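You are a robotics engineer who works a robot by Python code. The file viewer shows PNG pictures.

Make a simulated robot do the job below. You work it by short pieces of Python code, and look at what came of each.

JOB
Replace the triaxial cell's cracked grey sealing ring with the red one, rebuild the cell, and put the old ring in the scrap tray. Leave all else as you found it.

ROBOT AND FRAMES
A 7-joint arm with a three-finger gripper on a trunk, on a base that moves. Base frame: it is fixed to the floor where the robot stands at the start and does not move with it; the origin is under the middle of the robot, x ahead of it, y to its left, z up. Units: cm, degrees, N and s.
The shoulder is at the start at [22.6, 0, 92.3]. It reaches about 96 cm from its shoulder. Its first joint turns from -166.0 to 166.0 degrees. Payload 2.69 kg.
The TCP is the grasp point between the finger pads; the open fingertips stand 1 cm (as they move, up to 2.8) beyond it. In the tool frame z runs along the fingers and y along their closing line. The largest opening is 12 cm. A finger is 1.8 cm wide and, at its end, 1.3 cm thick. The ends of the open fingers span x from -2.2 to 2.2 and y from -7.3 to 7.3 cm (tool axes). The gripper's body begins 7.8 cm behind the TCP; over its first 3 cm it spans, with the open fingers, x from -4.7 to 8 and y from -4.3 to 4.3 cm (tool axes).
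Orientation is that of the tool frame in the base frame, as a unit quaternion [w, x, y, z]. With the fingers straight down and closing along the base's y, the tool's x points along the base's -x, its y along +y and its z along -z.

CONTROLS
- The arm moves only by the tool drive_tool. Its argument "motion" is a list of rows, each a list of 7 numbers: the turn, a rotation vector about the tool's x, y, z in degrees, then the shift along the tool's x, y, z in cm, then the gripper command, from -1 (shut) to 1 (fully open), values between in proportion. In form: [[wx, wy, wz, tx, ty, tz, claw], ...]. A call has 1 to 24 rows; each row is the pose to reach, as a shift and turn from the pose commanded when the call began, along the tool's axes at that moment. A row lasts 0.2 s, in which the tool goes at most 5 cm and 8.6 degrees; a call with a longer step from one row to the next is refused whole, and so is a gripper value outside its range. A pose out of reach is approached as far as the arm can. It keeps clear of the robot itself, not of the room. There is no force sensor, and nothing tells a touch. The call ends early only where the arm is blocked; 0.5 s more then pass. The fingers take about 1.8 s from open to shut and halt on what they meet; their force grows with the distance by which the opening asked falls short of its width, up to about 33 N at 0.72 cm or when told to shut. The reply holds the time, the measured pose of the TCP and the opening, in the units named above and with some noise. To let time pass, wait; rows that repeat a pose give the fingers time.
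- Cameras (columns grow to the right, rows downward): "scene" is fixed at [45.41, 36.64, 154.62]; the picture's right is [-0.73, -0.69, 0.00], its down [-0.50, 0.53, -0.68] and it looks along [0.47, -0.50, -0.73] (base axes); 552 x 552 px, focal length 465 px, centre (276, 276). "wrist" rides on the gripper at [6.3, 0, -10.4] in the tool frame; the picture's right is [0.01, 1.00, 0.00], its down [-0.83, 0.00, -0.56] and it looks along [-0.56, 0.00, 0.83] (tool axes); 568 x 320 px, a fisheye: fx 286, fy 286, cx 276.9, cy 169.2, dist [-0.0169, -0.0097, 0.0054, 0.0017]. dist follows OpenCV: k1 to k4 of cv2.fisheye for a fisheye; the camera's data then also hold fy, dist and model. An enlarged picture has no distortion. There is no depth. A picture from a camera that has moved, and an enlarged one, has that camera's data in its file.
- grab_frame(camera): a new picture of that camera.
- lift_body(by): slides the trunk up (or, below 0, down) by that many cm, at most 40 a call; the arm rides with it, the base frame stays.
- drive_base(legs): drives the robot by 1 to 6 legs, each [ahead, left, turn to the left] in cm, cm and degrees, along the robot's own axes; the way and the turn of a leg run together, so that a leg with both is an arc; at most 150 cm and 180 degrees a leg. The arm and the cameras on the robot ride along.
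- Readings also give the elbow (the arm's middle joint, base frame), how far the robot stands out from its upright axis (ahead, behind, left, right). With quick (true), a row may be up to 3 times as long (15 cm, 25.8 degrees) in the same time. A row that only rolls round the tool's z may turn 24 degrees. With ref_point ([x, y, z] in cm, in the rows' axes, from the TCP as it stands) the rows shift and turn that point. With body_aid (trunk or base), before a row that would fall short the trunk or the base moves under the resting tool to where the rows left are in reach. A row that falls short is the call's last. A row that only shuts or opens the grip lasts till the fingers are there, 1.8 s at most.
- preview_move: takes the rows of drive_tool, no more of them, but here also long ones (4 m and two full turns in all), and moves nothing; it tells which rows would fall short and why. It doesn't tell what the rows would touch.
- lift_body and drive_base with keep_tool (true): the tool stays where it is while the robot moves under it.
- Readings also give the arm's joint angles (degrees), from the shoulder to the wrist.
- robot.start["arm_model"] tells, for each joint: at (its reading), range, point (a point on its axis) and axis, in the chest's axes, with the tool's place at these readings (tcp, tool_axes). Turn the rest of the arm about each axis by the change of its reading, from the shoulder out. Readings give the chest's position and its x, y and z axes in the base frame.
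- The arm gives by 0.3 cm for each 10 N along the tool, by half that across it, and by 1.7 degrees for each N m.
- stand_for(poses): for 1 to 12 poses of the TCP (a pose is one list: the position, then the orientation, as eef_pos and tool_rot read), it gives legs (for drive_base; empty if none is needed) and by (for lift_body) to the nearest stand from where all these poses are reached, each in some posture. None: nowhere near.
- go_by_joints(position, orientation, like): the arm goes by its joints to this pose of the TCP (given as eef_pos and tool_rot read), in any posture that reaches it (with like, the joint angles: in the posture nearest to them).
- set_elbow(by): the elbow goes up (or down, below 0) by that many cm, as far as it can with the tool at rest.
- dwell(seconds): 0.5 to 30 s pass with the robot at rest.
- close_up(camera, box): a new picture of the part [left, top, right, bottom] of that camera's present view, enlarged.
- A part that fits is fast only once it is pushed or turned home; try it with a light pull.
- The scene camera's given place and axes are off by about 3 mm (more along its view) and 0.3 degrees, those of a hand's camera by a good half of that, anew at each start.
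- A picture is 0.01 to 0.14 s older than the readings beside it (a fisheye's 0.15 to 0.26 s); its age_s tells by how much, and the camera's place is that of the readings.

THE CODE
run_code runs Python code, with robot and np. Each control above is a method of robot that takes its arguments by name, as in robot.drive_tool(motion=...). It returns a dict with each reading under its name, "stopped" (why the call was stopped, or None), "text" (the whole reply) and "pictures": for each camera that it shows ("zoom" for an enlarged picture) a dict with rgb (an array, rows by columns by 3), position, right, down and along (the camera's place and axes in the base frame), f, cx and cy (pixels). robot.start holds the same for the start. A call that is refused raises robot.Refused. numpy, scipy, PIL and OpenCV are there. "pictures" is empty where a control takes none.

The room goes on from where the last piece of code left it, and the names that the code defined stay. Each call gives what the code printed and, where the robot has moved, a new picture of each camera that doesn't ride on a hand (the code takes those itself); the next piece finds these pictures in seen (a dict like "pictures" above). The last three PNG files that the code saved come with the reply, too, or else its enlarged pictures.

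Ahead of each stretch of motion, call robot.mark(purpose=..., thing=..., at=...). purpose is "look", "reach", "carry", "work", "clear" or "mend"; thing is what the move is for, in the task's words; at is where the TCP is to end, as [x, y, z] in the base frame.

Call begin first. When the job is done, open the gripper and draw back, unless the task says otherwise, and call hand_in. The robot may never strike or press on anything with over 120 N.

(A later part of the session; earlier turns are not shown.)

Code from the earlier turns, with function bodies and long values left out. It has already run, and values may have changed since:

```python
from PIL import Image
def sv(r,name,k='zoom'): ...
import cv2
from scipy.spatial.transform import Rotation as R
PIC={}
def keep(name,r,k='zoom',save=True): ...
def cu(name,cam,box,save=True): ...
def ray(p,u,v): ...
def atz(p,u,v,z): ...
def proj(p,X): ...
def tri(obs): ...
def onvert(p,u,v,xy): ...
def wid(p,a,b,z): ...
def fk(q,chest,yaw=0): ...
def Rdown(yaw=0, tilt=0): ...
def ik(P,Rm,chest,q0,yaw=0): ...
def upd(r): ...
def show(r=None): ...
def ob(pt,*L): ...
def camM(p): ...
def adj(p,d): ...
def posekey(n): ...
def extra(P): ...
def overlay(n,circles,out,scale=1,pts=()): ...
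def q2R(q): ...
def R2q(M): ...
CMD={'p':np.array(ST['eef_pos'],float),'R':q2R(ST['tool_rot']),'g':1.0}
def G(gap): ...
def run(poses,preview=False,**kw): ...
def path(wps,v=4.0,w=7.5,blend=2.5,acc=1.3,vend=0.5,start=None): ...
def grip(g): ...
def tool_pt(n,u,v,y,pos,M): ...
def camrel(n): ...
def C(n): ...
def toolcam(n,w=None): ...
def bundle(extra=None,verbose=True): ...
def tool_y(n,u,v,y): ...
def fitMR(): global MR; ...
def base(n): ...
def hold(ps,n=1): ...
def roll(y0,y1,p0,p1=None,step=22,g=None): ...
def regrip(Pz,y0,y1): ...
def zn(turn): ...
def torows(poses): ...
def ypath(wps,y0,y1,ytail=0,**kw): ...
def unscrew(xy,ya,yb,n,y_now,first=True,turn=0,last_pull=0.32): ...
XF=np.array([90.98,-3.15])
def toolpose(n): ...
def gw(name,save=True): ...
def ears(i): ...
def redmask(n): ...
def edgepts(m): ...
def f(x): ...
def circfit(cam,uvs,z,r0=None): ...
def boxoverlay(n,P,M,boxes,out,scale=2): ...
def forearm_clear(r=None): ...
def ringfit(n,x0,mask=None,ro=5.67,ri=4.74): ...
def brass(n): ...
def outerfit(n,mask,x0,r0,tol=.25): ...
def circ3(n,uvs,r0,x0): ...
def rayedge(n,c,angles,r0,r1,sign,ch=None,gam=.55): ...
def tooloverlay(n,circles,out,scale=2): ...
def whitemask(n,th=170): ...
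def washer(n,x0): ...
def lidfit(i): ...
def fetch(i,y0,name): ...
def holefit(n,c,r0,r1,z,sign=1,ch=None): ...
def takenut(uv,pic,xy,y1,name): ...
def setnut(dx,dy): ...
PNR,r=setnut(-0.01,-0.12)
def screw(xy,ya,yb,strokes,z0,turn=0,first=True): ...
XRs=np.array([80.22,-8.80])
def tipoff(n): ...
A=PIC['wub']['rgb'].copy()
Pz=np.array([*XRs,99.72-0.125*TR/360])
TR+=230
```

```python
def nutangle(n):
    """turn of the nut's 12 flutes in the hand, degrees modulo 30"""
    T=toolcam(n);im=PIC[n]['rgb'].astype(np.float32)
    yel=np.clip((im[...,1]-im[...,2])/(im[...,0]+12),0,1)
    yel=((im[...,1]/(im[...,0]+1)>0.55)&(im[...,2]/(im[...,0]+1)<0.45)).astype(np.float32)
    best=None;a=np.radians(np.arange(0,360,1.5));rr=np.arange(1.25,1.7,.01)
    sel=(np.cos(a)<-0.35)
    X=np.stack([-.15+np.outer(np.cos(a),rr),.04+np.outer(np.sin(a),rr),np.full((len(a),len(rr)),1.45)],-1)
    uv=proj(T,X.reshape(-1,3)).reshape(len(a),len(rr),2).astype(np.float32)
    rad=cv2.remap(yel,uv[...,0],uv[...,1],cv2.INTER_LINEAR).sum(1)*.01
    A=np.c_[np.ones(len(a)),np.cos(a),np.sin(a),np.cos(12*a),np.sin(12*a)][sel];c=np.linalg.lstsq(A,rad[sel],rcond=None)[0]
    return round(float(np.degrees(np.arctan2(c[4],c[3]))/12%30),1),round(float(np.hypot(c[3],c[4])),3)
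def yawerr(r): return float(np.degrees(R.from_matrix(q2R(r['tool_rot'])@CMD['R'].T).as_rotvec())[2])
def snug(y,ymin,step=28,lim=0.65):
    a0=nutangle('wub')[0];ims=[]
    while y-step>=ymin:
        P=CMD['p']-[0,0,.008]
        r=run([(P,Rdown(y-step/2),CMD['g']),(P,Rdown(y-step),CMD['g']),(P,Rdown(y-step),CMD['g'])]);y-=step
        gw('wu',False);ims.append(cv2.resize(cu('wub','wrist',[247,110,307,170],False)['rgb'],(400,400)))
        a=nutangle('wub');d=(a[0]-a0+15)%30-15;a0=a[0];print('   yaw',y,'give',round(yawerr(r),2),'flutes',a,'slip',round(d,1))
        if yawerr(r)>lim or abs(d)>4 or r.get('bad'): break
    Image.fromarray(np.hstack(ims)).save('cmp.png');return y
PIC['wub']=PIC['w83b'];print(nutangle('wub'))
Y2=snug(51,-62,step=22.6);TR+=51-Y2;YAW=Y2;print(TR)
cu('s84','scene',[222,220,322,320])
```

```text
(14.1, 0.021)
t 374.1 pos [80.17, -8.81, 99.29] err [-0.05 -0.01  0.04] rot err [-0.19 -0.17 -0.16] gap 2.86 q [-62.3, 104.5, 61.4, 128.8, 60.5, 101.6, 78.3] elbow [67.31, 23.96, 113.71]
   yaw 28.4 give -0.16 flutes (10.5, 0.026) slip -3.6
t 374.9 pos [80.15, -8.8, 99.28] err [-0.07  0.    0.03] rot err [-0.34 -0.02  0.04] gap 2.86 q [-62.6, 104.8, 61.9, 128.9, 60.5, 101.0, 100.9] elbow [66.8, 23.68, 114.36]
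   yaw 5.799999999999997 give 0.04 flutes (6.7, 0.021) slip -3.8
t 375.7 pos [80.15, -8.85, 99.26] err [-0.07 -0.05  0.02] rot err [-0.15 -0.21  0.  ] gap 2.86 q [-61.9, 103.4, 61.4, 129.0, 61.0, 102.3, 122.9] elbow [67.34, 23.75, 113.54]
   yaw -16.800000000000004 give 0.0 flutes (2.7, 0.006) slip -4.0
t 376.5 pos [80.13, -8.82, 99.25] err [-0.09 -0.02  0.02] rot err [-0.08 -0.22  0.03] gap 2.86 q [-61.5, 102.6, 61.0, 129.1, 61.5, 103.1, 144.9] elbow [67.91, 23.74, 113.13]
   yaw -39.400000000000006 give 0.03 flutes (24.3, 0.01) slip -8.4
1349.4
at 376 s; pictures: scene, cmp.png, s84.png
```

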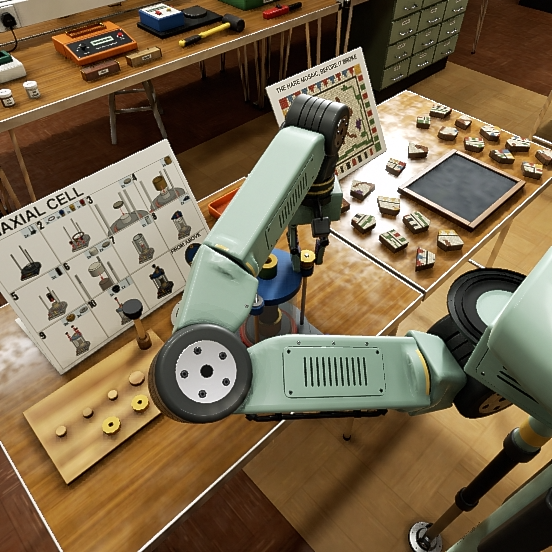

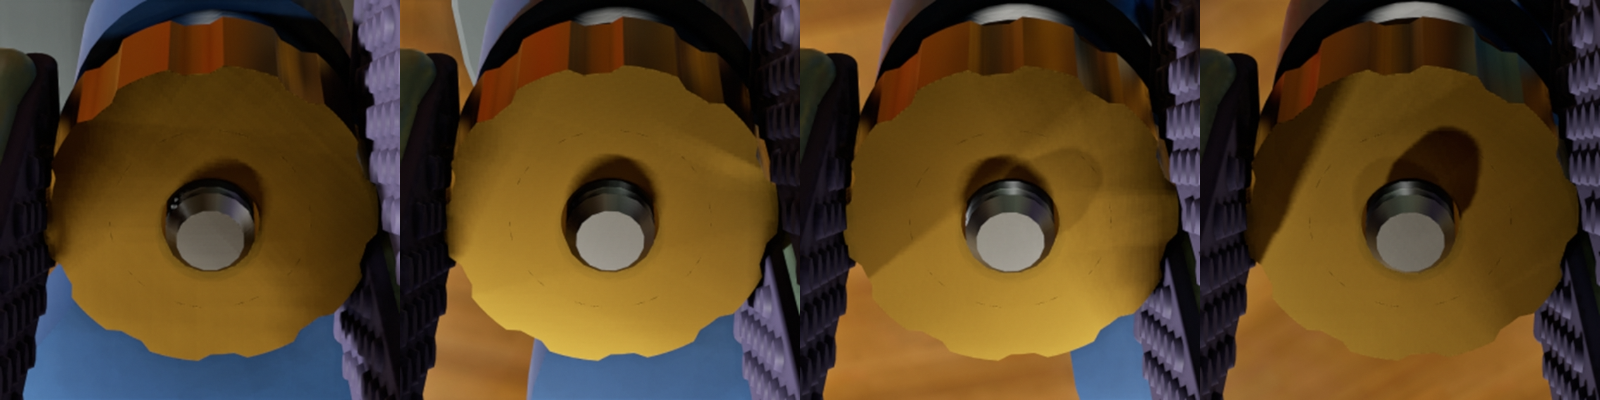

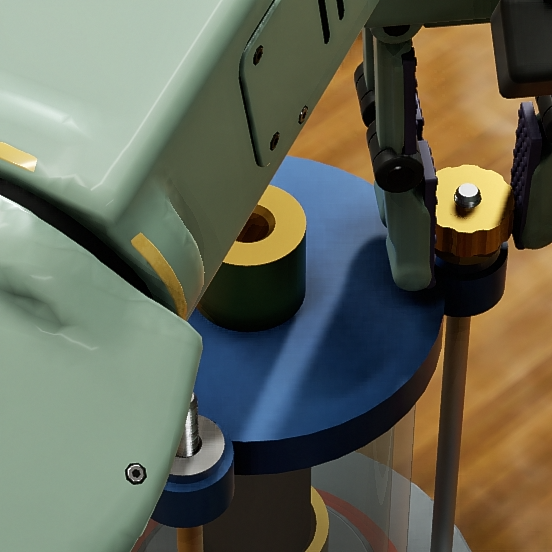

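```python
def snug(y,ymin,step=22.5,lim=0.55,nmax=9):
    ims=[]
    while y-step>=ymin and len(ims)<nmax:
        P=CMD['p']-[0,0,.005]
        r=run([(P,Rdown(y-step*.6),CMD['g']),(P,Rdown(y-step),CMD['g'])]);y-=step
        gw('wu',False);ims.append(cv2.resize(cu('wub','wrist',[247,110,307,170],False)['rgb'],(380,380)))
        print('   yaw',y,'give',round(yawerr(r),2))
        if yawerr(r)>lim or r.get('bad'): break
    while len(ims)%5 and len(ims)>5: ims.append(np.zeros_like(ims[0]))
    Image.fromarray(np.vstack([np.hstack(ims[i:i+5]) for i in range(0,len(ims),5)])).save('cmp.png');return y
Pz=np.array([*XRs,99.25]);regrip(Pz,YAW,170)
Y2=snug(170,-62,nmax=5);TR+=170-Y2;YAW=Y2;print(TR)
cu('s85','scene',[222,220,322,320])
```

```text
t 380.7 pos [80.12, -8.8, 99.22] err [-0.1   0.   -0.03] rot err [ 0.33 -0.14  0.24] gap 2.94 q [-67.0, 113.3, 64.7, 128.9, 56.5, 93.4, -58.7] elbow [63.97, 23.33, 118.66]
t 381.5 pos [80.11, -8.79, 99.21] err [-0.11  0.01 -0.04] rot err [ 0.19 -0.17 -0.13] gap 2.94 q [-64.6, 108.5, 63.0, 128.9, 58.8, 97.8, -38.6] elbow [65.76, 23.97, 115.9]
   yaw 147.5 give -0.13
t 382.2 pos [80.15, -8.77, 99.21] err [-0.07  0.03 -0.03] rot err [-0.   -0.26 -0.03] gap 2.94 q [-63.6, 106.2, 62.4, 129.0, 60.0, 99.7, -17.3] elbow [66.45, 24.03, 114.62]
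   yaw 125.0 give -0.03
t 382.9 pos [80.24, -8.67, 99.22] err [ 0.02  0.13 -0.02] rot err [ 0.11 -0.23  0.  ] gap 2.94 q [-63.1, 105.8, 62.1, 128.8, 60.1, 100.4, 4.7] elbow [66.72, 23.53, 114.72]
   yaw 102.5 give 0.0
t 383.6 pos [80.27, -8.69, 99.21] err [ 0.05  0.11 -0.02] rot err [ 0.13 -0.34  0.18] gap 2.85 q [-62.5, 104.7, 61.7, 128.9, 60.7, 101.5, 26.5] elbow [67.38, 23.92, 114.0]
   yaw 80.0 give 0.18
t 384.3 pos [80.18, -8.89, 99.1] err [-0.04 -0.09 -0.13] rot err [ 0.22 -0.4  -0.11] gap 2.85 q [-62.6, 104.9, 61.7, 129.0, 60.7, 101.2, 49.2] elbow [67.07, 23.63, 113.79]
   yaw 57.5 give -0.11
1461.9
at 384 s; pictures: scene, cmp.png, s85.png
```

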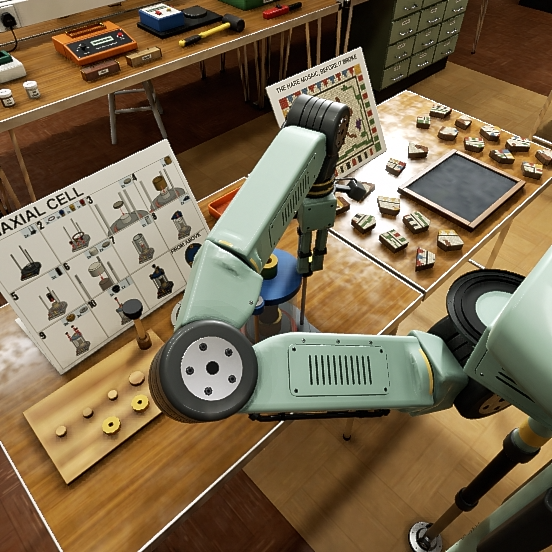

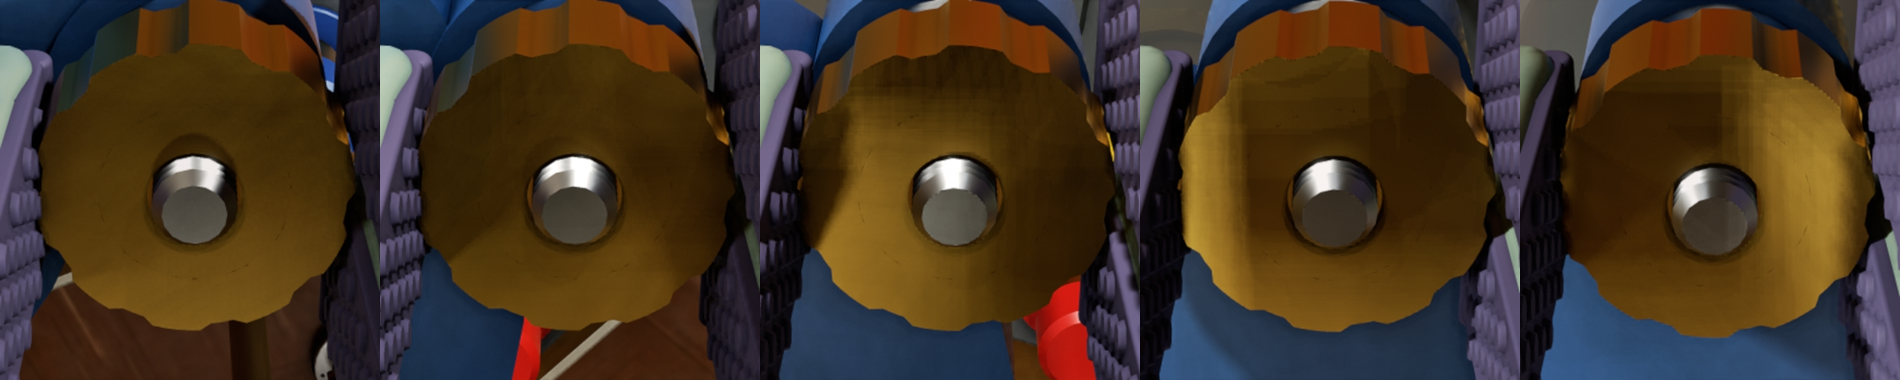

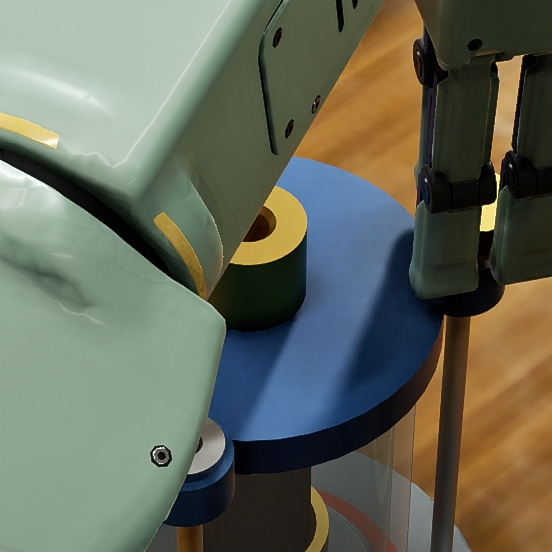

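```python
gw('w85',False);cu('w85b','wrist',[247,110,307,170],False);cu('w85a','wrist',[215,75,345,205],False)
def crop(n,c,h,s): 
    im=PIC[n]['rgb'][c[1]-h:c[1]+h,c[0]-h:c[0]+h];im=(255*(im/255.)**.7).astype(np.uint8);return cv2.resize(im,(s,s),interpolation=cv2.INTER_CUBIC)
Image.fromarray(np.hstack([crop('w11a',(278,300),142,700),crop('w85a',(278,300),142,700)])).save('cmp.png')
Image.fromarray(np.hstack([PIC['w12b']['rgb'],PIC['w85b']['rgb']])).save('a.png')
```

```text
at 384 s; pictures: cmp.png, a.png
```

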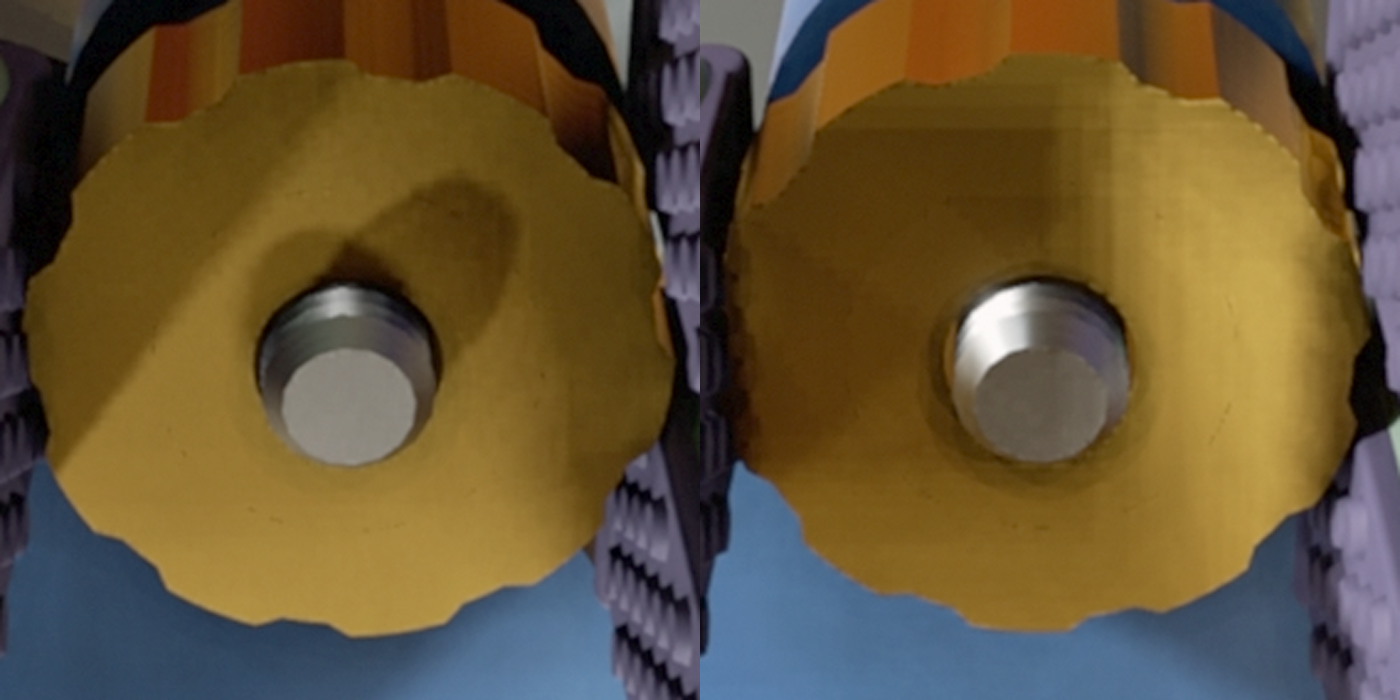

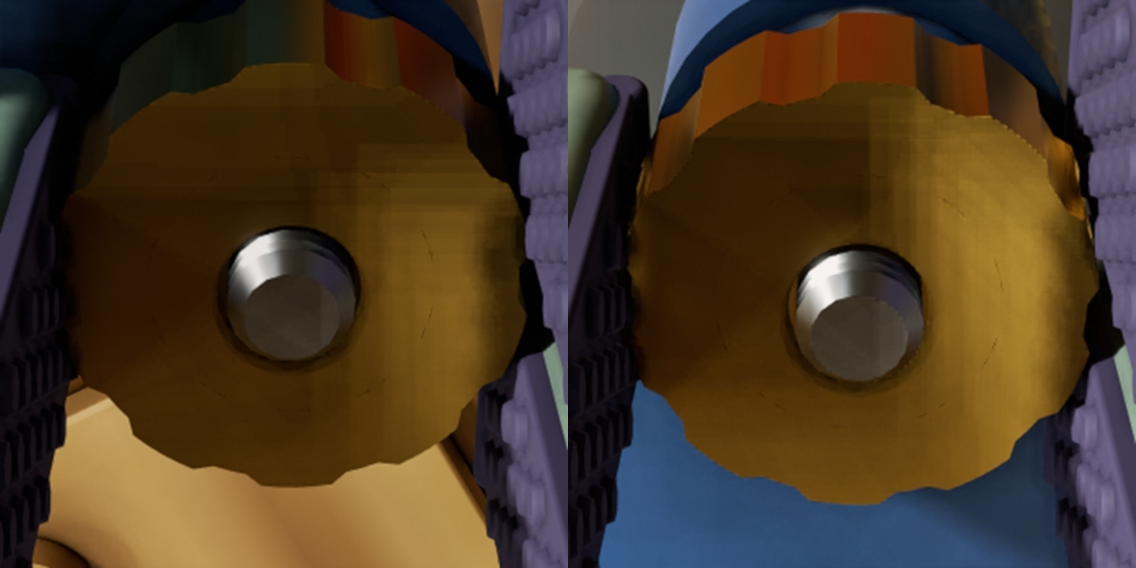

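```python
Y2=snug(YAW,-62,step=19,nmax=3,lim=.45);TR+=YAW-Y2;YAW=Y2;print(TR)
cu('s86','scene',[222,220,322,320])
```

```text
t 385.1 pos [80.17, -8.9, 99.09] err [-0.05 -0.1  -0.13] rot err [ 0.22 -0.29  0.04] gap 2.84 q [-62.6, 104.9, 62.0, 129.2, 60.9, 100.9, 68.1] elbow [66.93, 23.58, 114.21]
   yaw 38.5 give 0.04
t 385.8 pos [80.17, -8.9, 99.08] err [-0.05 -0.1  -0.14] rot err [ 0.08 -0.45  0.06] gap 2.84 q [-62.3, 104.4, 61.4, 129.0, 60.8, 101.6, 86.8] elbow [67.15, 23.81, 113.87]
   yaw 19.5 give 0.06
t 386.5 pos [80.16, -8.9, 99.08] err [-0.06 -0.1  -0.13] rot err [ 0.   -0.34  0.19] gap 2.84 q [-63.0, 105.7, 61.9, 128.9, 60.1, 100.5, 106.4] elbow [66.64, 23.79, 114.21]
   yaw 0.5 give 0.19
1518.9
at 386 s; pictures: scene, cmp.png, s86.png
```

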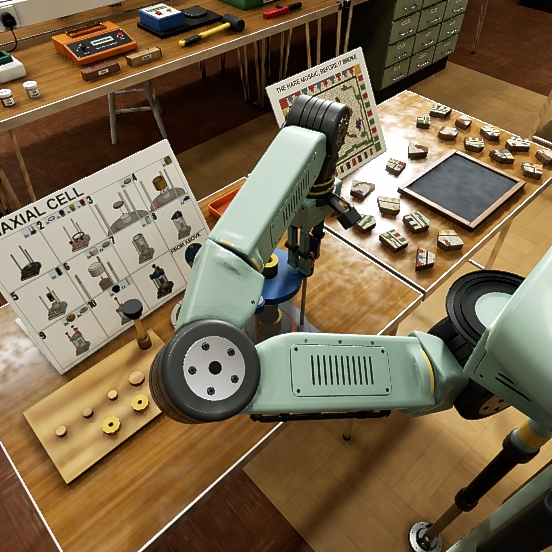

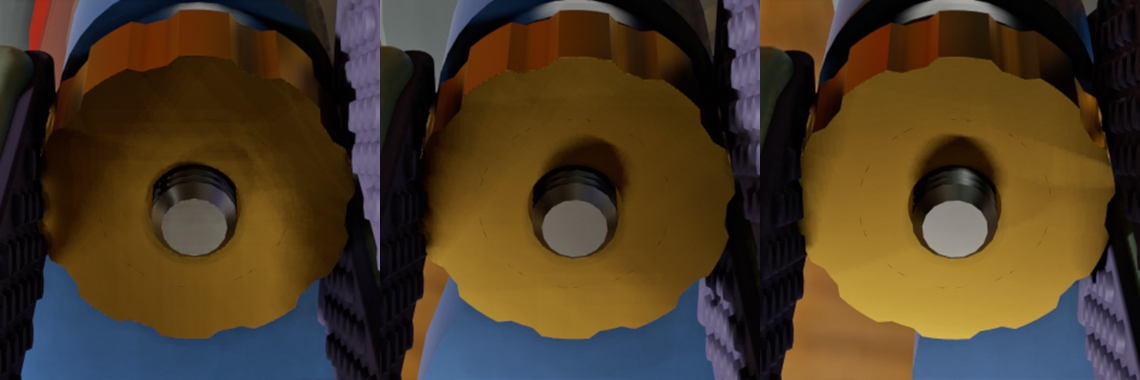

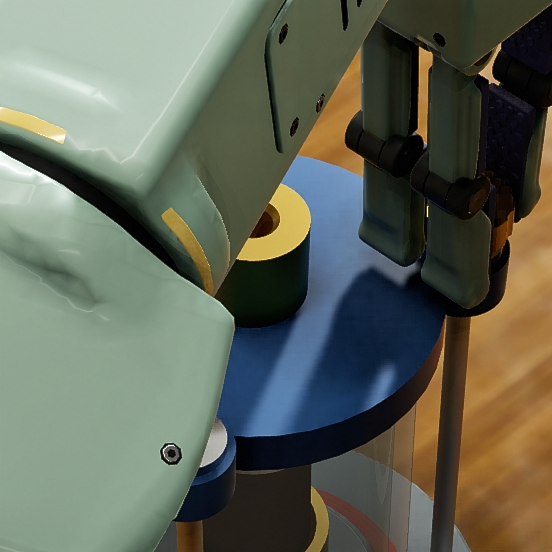

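```python
robot.mark(purpose='mend',thing='right nut: back off until the lid lies level',at=[80.22,-8.8,99.23])
r=run(hold(roll(YAW,YAW+62,CMD['p'],CMD['p']+[0,0,.02],step=20)));YAW+=62;TR-=62;print(TR)
cu('s87','scene',[222,220,322,320],False)
Image.fromarray(np.hstack([PIC['s84']['rgb'],PIC['s87']['rgb']])).save('cmp.png')
```

```text
t 387.9 pos [80.17, -8.9, 99.1] err [-0.05 -0.1  -0.13] rot err [ 0.18 -0.29 -0.4 ] gap 2.84 q [-66.3, 112.3, 64.3, 128.8, 57.1, 94.4, 48.9] elbow [64.43, 23.33, 118.28]
1456.9
at 388 s; pictures: scene, cmp.png
```

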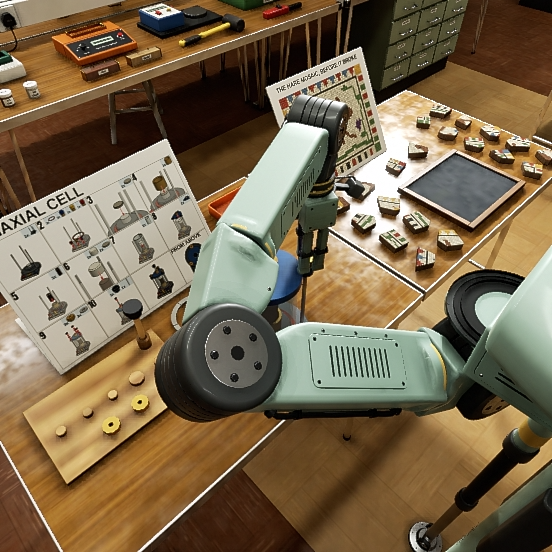

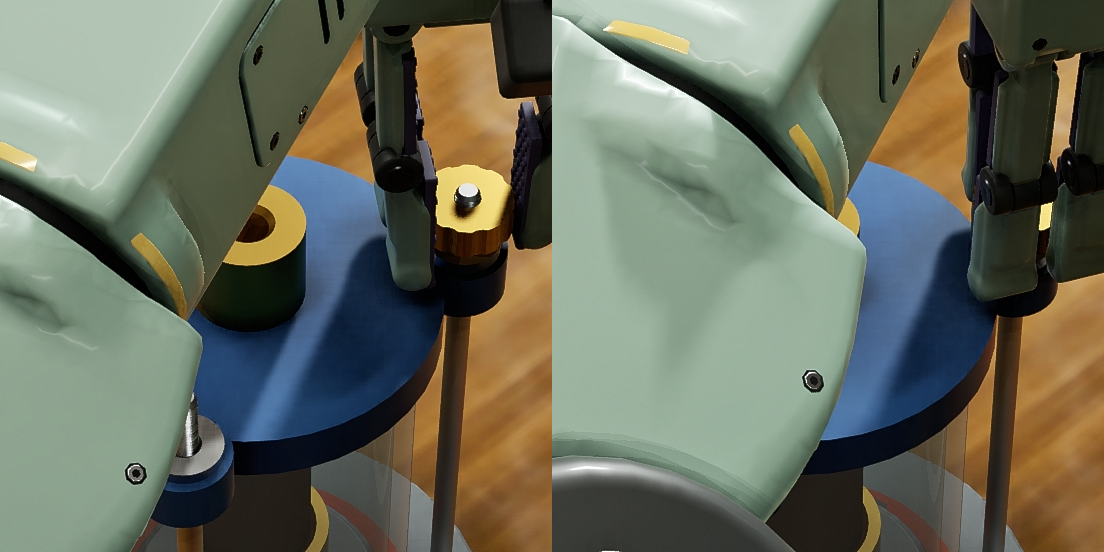

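```python
robot.mark(purpose='clear',thing='right nut',at=[80.22,-8.8,104])
run([(CMD['p'],CMD['R'],G(4.4))])
r=fetch(1,YAW,'far nut')
gw('w88',False);cu('w88a','wrist',[235,70,325,160]);cu('s88top','scene',[222,220,322,320],False)
Image.fromarray(np.hstack([PIC['s22top']['rgb'],PIC['s88top']['rgb']])).save('cmp.png')
```

```text
t 388.7 pos [80.04, -8.82, 99.13] err [-0.18 -0.02 -0.1 ] rot err [ 0.22 -0.14  0.27] gap 4.36 q [-66.5, 112.4, 64.2, 128.9, 56.9, 94.4, 48.2] elbow [64.42, 23.37, 118.09]
18 every row is in reach
t 392.9 pos [89.68, 30.07, 82.7] err [-0.12  0.07  0.2 ] rot err [ 0.04 -0.16 -0.  ] gap 4.55 q [-87.9, 94.0, 89.1, 93.9, 85.9, 90.4, 53.8] elbow [53.23, 30.55, 105.65]
at 393 s; pictures: scene, w88a.png, cmp.png
```

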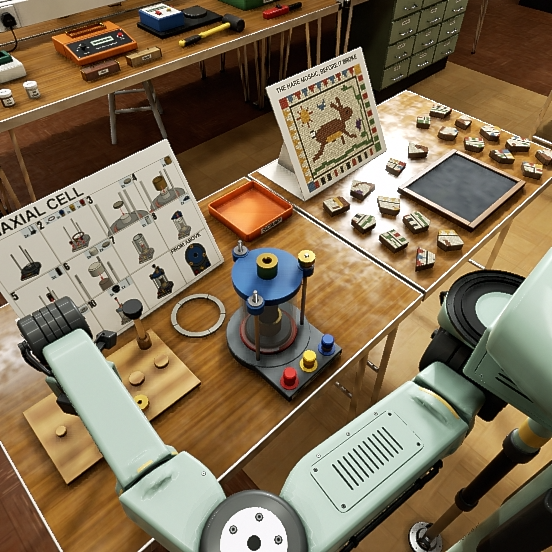

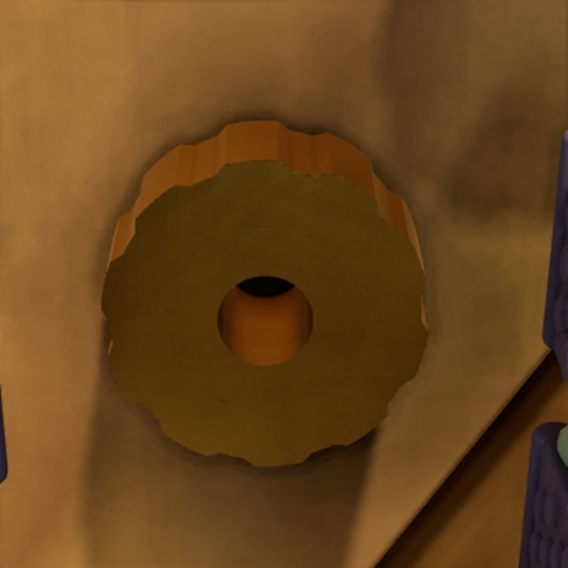

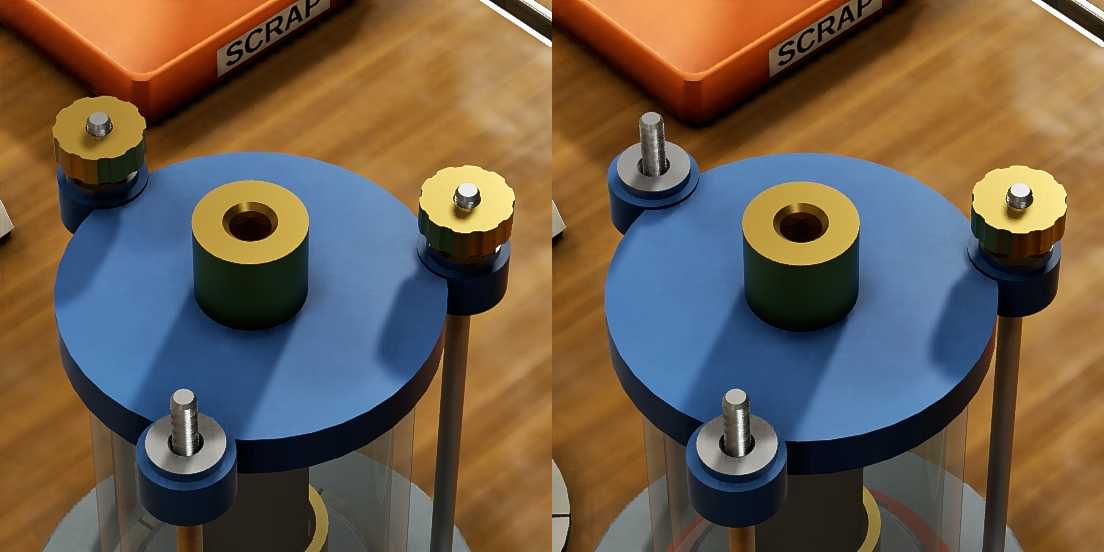

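```python
r=takenut((265,320.5),'w88a',XF,299,'far nut')
gw('w89',False);cu('w89a','wrist',[235,55,325,145]);cu('w89b','wrist',[247,110,307,170])
```

```text
nut in tool [-0.13 -0.04  4.03]
t 394.6 pos [89.72, 30.08, 79.89] err [-0.12 -0.   -0.06] rot err [ 0.04 -0.16 -0.  ] gap 2.85 q [-87.7, 92.2, 91.2, 93.8, 87.8, 88.5, 53.9] elbow [53.73, 30.57, 104.44]
23 every row is in reach
t 399.7 pos [90.83, -3.08, 104.77] err [-0.15  0.07 -0.03] rot err [-0.02 -0.26 -0.18] gap 2.85 q [-64.7, 119.4, 72.0, 105.1, 56.9, 97.3, -166.6] elbow [64.91, 21.44, 121.78]
t 399.9 pos [90.83, -3.06, 104.78] err [-0.15  0.09 -0.02] rot err [-0.02 -0.26 -0.18] gap 2.85 q [-64.7, 119.3, 72.0, 105.2, 56.9, 97.3, -166.6] elbow [64.91, 21.44, 121.78]
at 400 s; pictures: scene, w89a.png, w89b.png
```

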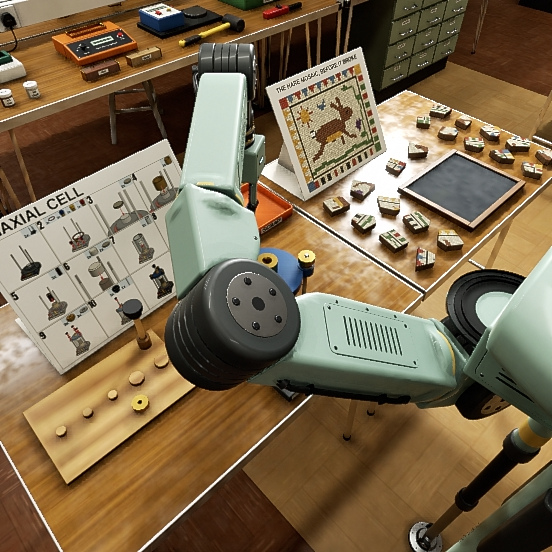

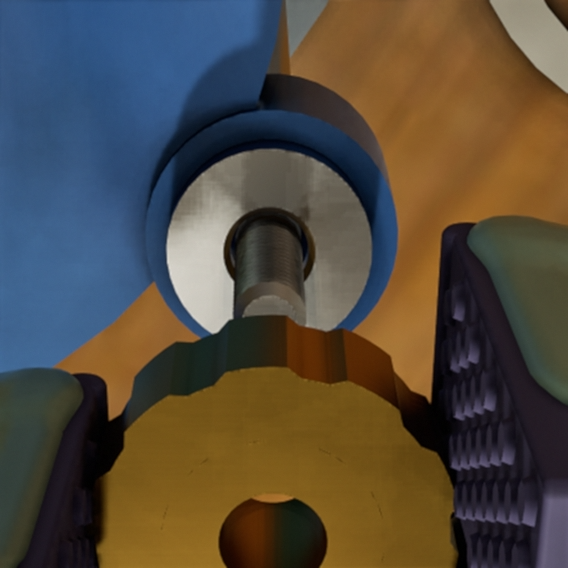

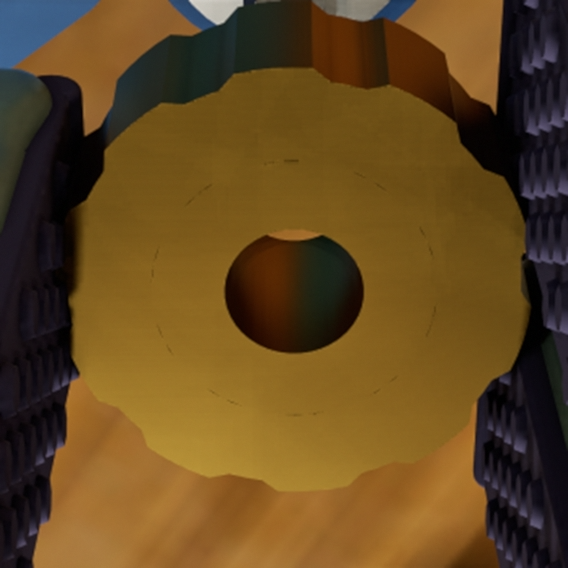

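```python
tz=toolpose('w89')[0][2];T=toolcam('w89a')
tip=atz(T,270,319,tz-98.27);nut=atz(toolcam('w89b'),294,291,1.45);print(tip,nut,circ3('w89a',[(166,250),(372,248),(269,149)],1.2,[0,0,8.6]))
PNF,r=setnut(tip[0]-nut[0]-.02,tip[1]-nut[1]);print(PNF)
gw('w90',False);cu('w90b','wrist',[247,110,307,170])
```

```text
[-0.14  0.02  6.52] [-0.1   0.03  1.45] (array([-0.12,  0.01,  8.55]), np.float64(1.861528708957394e-10))
t 401.8 pos [90.9, -3.2, 99.85] err [-0.1   0.01  0.17] rot err [-0.06 -0.1  -0.18] gap 2.85 q [-64.7, 115.9, 76.1, 110.1, 61.0, 92.8, -168.6] elbow [65.21, 22.02, 119.59]
[91.   -3.21 99.68]
at 402 s; pictures: scene, w90b.png
```

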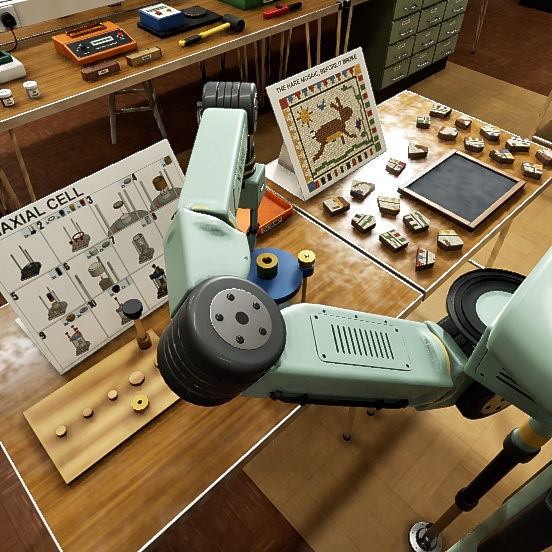

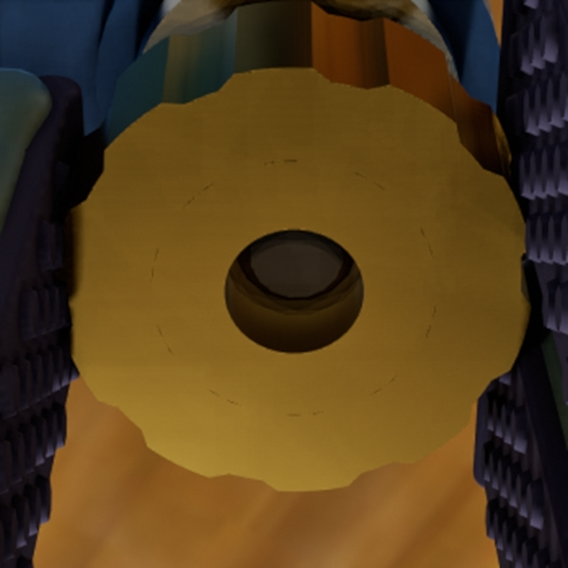

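```python
XFs=np.array([90.99,-3.18])
robot.mark(purpose='work',thing='far nut: screw on',at=[90.99,-3.18,99.25])
r=run(hold(roll(299,184,np.array([*XFs,99.64]),np.array([*XFs,99.55]),step=23.5)))
gw('w91',False);cu('w91b','wrist',[247,110,307,170],False)
r=run(hold(roll(184,-44,CMD['p'],CMD['p']-[0,0,.08],step=23.5)))
gw('w92',False);cu('w92b','wrist',[247,110,307,170],False)
Image.fromarray(np.hstack([PIC['w91b']['rgb'],PIC['w92b']['rgb']])).save('cmp.png')
```

```text
t 403.5 pos [90.8, -3.11, 99.64] err [-0.19  0.07  0.09] rot err [-0.11 -0.23 -0.22] gap 2.85 q [-61.5, 105.7, 69.8, 110.3, 68.0, 102.4, -58.1] elbow [67.75, 23.13, 113.99]
t 406.0 pos [90.93, -3.23, 99.64] err [-0.06 -0.05  0.17] rot err [-0.15 -0.06 -0.16] gap 2.85 q [-60.8, 104.2, 69.1, 110.1, 68.9, 103.8, 169.4] elbow [68.16, 23.29, 113.18]
at 406 s; pictures: scene, cmp.png
```

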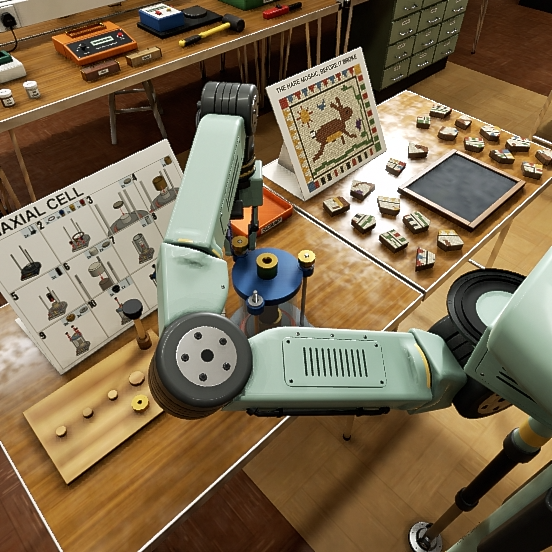

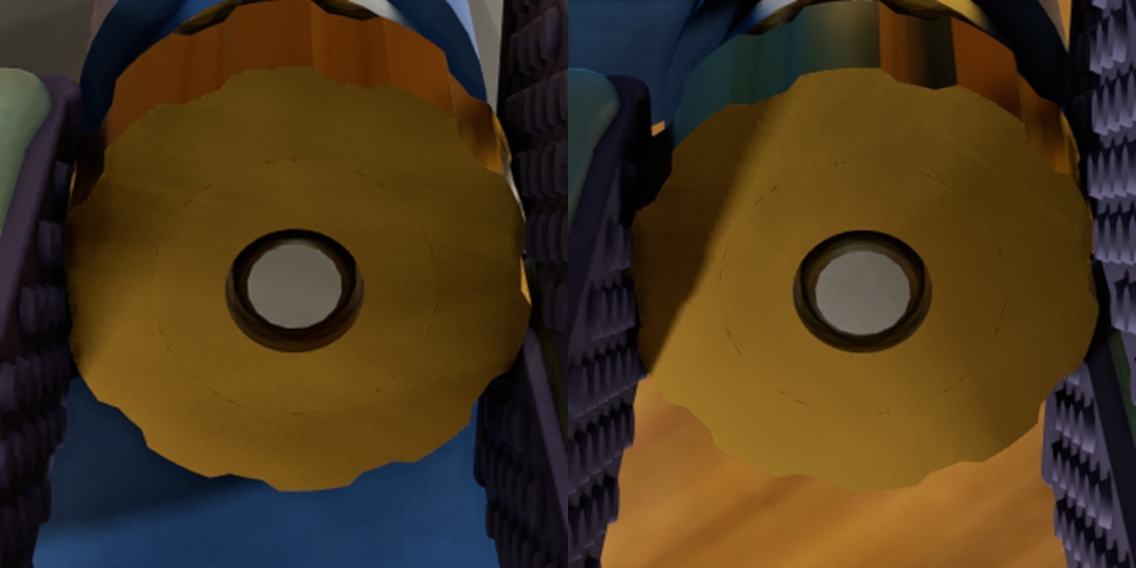

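```python
TF,r=screw(XFs,299,-44,3,99.75,turn=343,first=False);print(TF)
assert not r.get('bad')
Pz=np.array([*XFs,99.27]);regrip(Pz,-44,110)
r=run(hold(roll(110,32,Pz,Pz-[0,0,.03],step=20)));TF+=78;YAW=32
gw('w93',False);cu('w93b','wrist',[247,110,307,170]);cu('s93','scene',[222,220,322,320])
```

```text
t 410.9 pos [90.85, -3.1, 99.69] err [-0.14  0.08  0.06] rot err [0.22 0.14 0.33] gap 2.89 q [-64.7, 116.0, 76.2, 110.1, 60.9, 93.0, -168.9] elbow [65.49, 22.25, 119.85]
t 414.5 pos [90.79, -3.1, 99.52] err [-0.2   0.08  0.04] rot err [ 0.11 -0.04 -0.16] gap 2.89 q [-60.7, 103.6, 68.8, 110.5, 69.4, 104.3, 169.0] elbow [67.93, 23.38, 113.24]
t 419.7 pos [90.8, -3.15, 99.56] err [-0.19  0.03  0.05] rot err [ 0.2  -0.12  0.23] gap 2.82 q [-64.6, 116.5, 76.8, 110.2, 60.9, 92.3, -168.8] elbow [65.27, 22.04, 120.11]
t 423.4 pos [90.88, -3.12, 99.38] err [-0.11  0.06  0.02] rot err [-0.04 -0.11 -0.31] gap 2.82 q [-59.7, 101.3, 67.5, 110.4, 70.9, 106.4, 168.4] elbow [69.12, 23.43, 111.71]
t 428.3 pos [90.87, -3.18, 99.35] err [-0.12  0.   -0.04] rot err [ 0.4  -0.23 -0.08] gap 2.89 q [-65.0, 117.3, 77.2, 110.6, 60.5, 91.5, -168.2] elbow [64.79, 22.12, 120.35]
t 431.9 pos [90.84, -3.15, 99.3] err [-0.15  0.03  0.06] rot err [ 0.    0.   -0.16] gap 2.89 q [-60.2, 102.3, 68.1, 110.4, 70.1, 105.5, 168.5] elbow [68.77, 23.7, 112.04]
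1372
t 435.5 pos [90.94, -3.17, 99.26] err [-0.05  0.01 -0.01] rot err [ 0.19 -0.13  0.2 ] gap 2.89 q [-63.4, 111.7, 74.0, 110.4, 64.2, 96.4, 18.1] elbow [66.25, 22.77, 117.34]
t 436.9 pos [90.9, -3.21, 99.23] err [-0.09 -0.03 -0.01] rot err [-0.16 -0.28  0.41] gap 2.89 q [-61.9, 106.8, 71.1, 110.6, 67.5, 100.7, 93.7] elbow [67.64, 23.38, 114.62]
at 437 s; pictures: scene, cmp.png, w93b.png, s93.png
```

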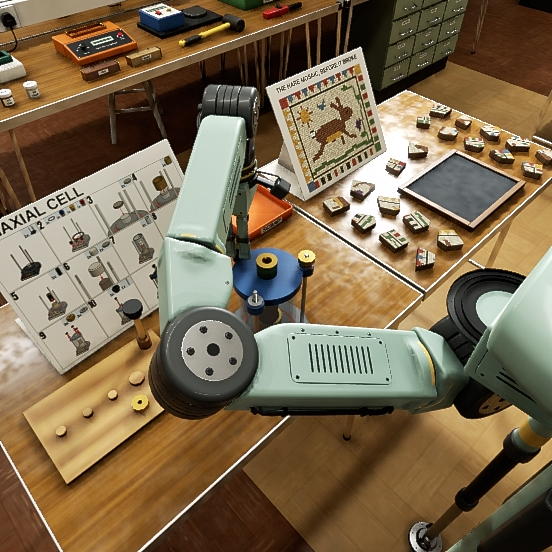

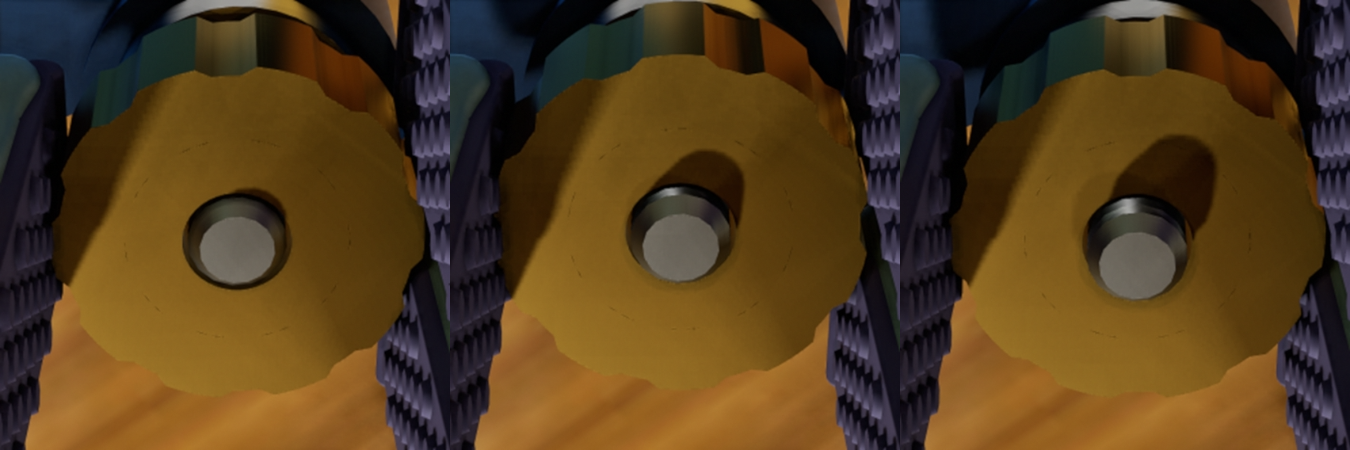

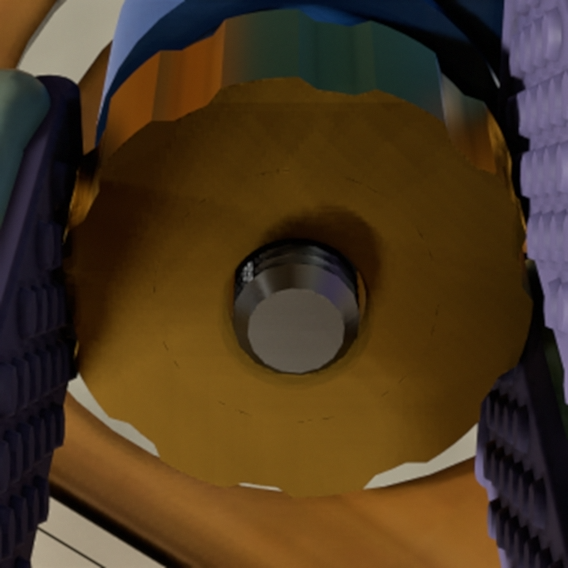

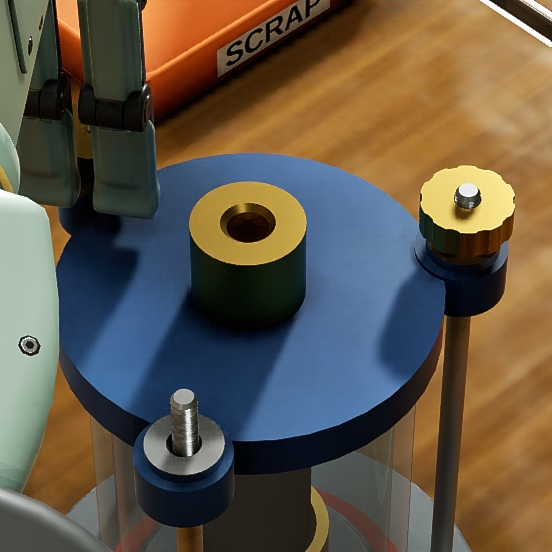

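```python
robot.mark(purpose='clear',thing='far nut',at=[90.99,-3.18,104])
run([(CMD['p'],CMD['R'],G(4.4))])
r=fetch(0,YAW,'left nut')
gw('w94',False);cu('w94a','wrist',[235,70,325,160]);cu('s94top','scene',[222,220,322,320])
```

```text
t 437.6 pos [90.75, -3.16, 99.18] err [-0.24  0.02 -0.06] rot err [-0.05 -0.25 -0.2 ] gap 4.37 q [-61.9, 106.7, 71.0, 110.8, 67.5, 100.8, 94.1] elbow [67.85, 23.29, 114.45]
15 every row is in reach
t 441.1 pos [89.45, 24.13, 82.69] err [-0.15  0.13  0.19] rot err [ 0.2  -0.11  0.16] gap 4.59 q [-87.1, 97.0, 91.2, 102.4, 83.5, 87.3, 44.5] elbow [53.79, 30.28, 107.69]
at 441 s; pictures: scene, w94a.png, s94top.png
```

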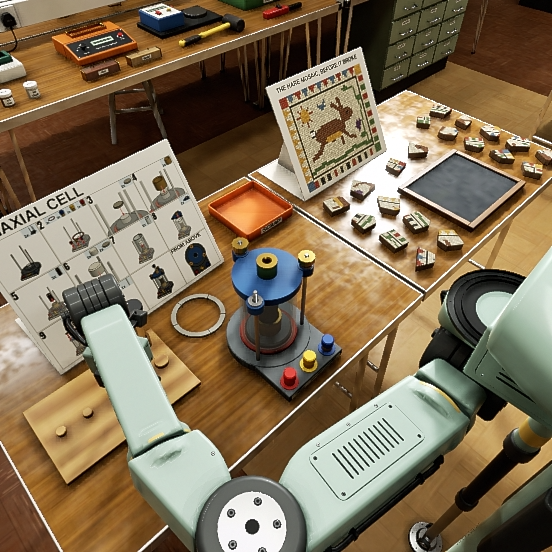

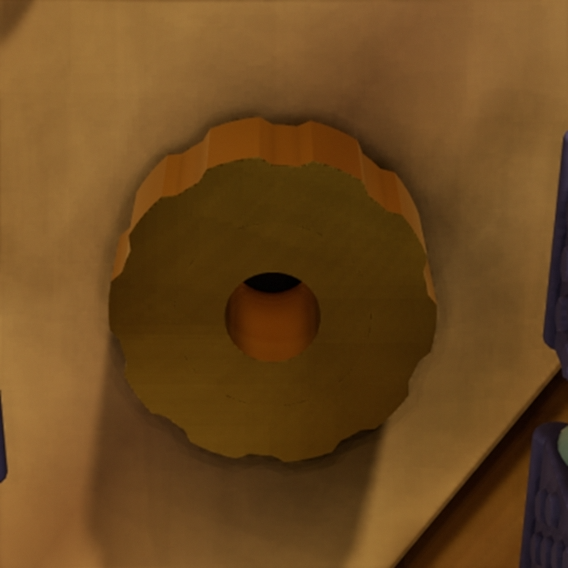

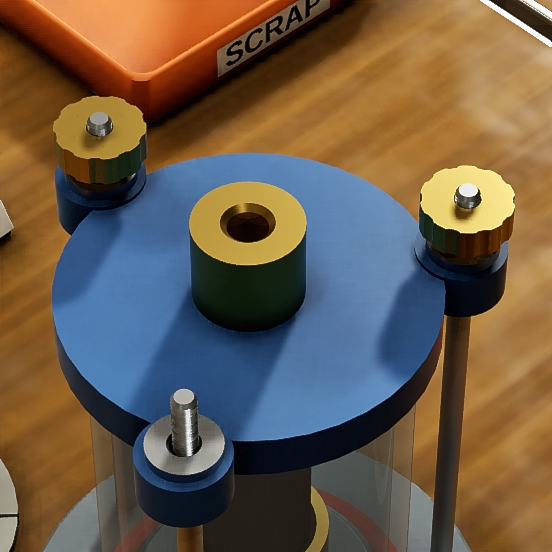

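```python
XLn=np.array([80.66,3.30])
r=takenut((272.5,317),'w94a',XLn,299,'left nut')
gw('w95',False);cu('w95a','wrist',[235,55,325,145]);cu('w95b','wrist',[247,110,307,170])
```

```text
nut in tool [-0.1   0.03  4.03]
t 443.2 pos [89.44, 24.15, 80.04] err [-0.16  0.13  0.09] rot err [ 0.1  -0.06  0.16] gap 2.88 q [-86.9, 95.3, 93.6, 102.7, 85.7, 85.4, 44.1] elbow [53.89, 30.57, 105.81]
23 every row is in reach
t 448.2 pos [80.54, 3.37, 104.79] err [-0.12  0.07 -0.01] rot err [ 0.04 -0.16 -0.08] gap 2.88 q [-83.9, 112.2, 58.7, 120.8, 54.4, 102.6, -166.4] elbow [54.8, 27.06, 118.61]
t 448.5 pos [80.56, 3.37, 104.77] err [-0.1   0.07 -0.03] rot err [ 0.14 -0.22 -0.08] gap 2.88 q [-83.9, 112.2, 58.8, 120.8, 54.4, 102.6, -166.4] elbow [54.8, 27.06, 118.61]
at 449 s; pictures: scene, w95a.png, w95b.png
```

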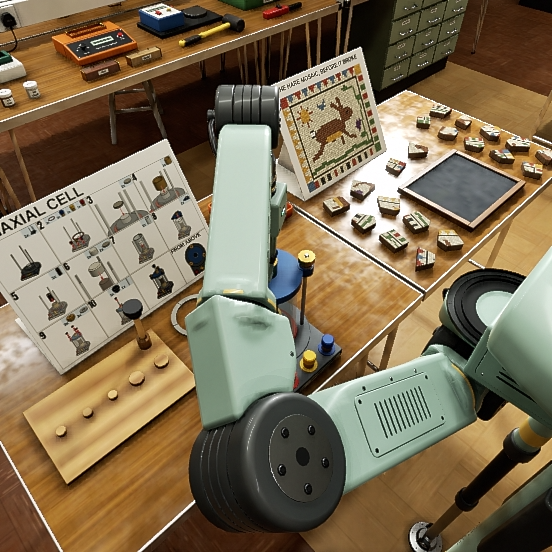

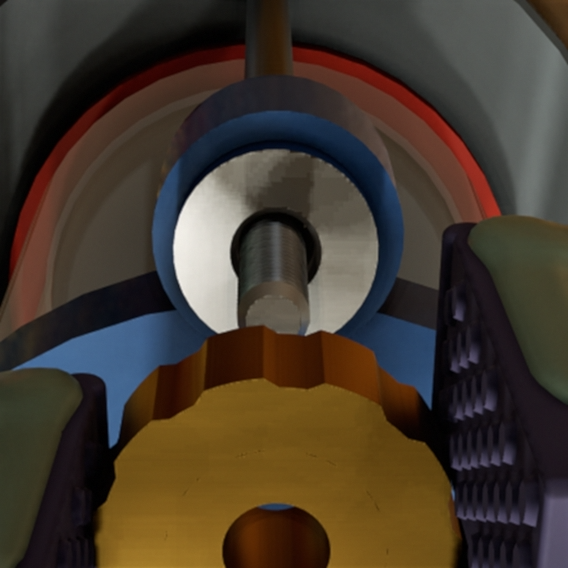

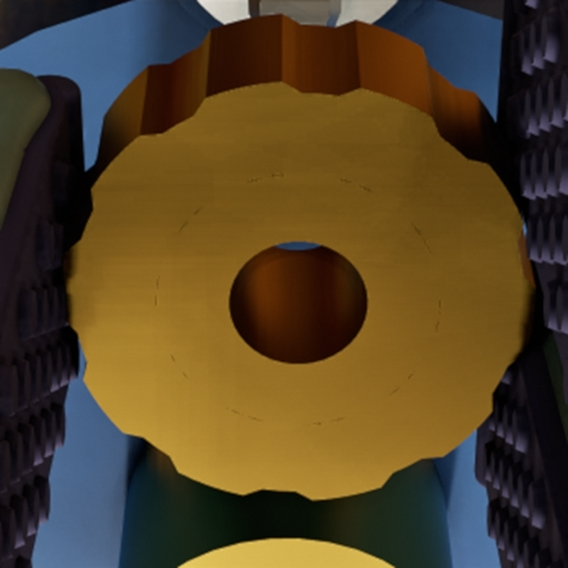

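```python
tz=toolpose('w95')[0][2];T=toolcam('w95a')
tip=atz(T,274,319,tz-98.27);nut=atz(toolcam('w95b'),298.5,302,1.5);print(tip,nut)
PNL,r=setnut(tip[0]-nut[0]-.02,tip[1]-nut[1]);print(PNL)
assert r['eef_pos'][2]<100.1
XLs=np.array([80.65,3.32])
robot.mark(purpose='work',thing='left nut: screw on',at=[80.65,3.32,99.25])
r=run(hold(roll(299,-43,np.array([*XLs,99.64]),np.array([*XLs,99.47]),step=23.5)))
gw('w96',False);cu('w96b','wrist',[247,110,307,170])
```

```text
[-0.14  0.06  6.53] [-0.21  0.06  1.5 ]
t 450.4 pos [80.54, 3.25, 99.74] err [-0.1  -0.09  0.06] rot err [-0.06 -0.1  -0.08] gap 2.88 q [-84.4, 108.7, 63.8, 126.1, 59.3, 98.5, -167.6] elbow [54.81, 27.87, 116.1]
[80.64  3.34 99.68]
t 454.1 pos [80.54, 3.23, 99.7] err [-0.11 -0.09  0.23] rot err [-0.15 -0.06 -0.07] gap 2.88 q [-79.6, 100.0, 59.9, 126.2, 63.2, 107.0, 169.5] elbow [58.01, 29.01, 110.86]
at 454 s; pictures: scene, w96b.png
```

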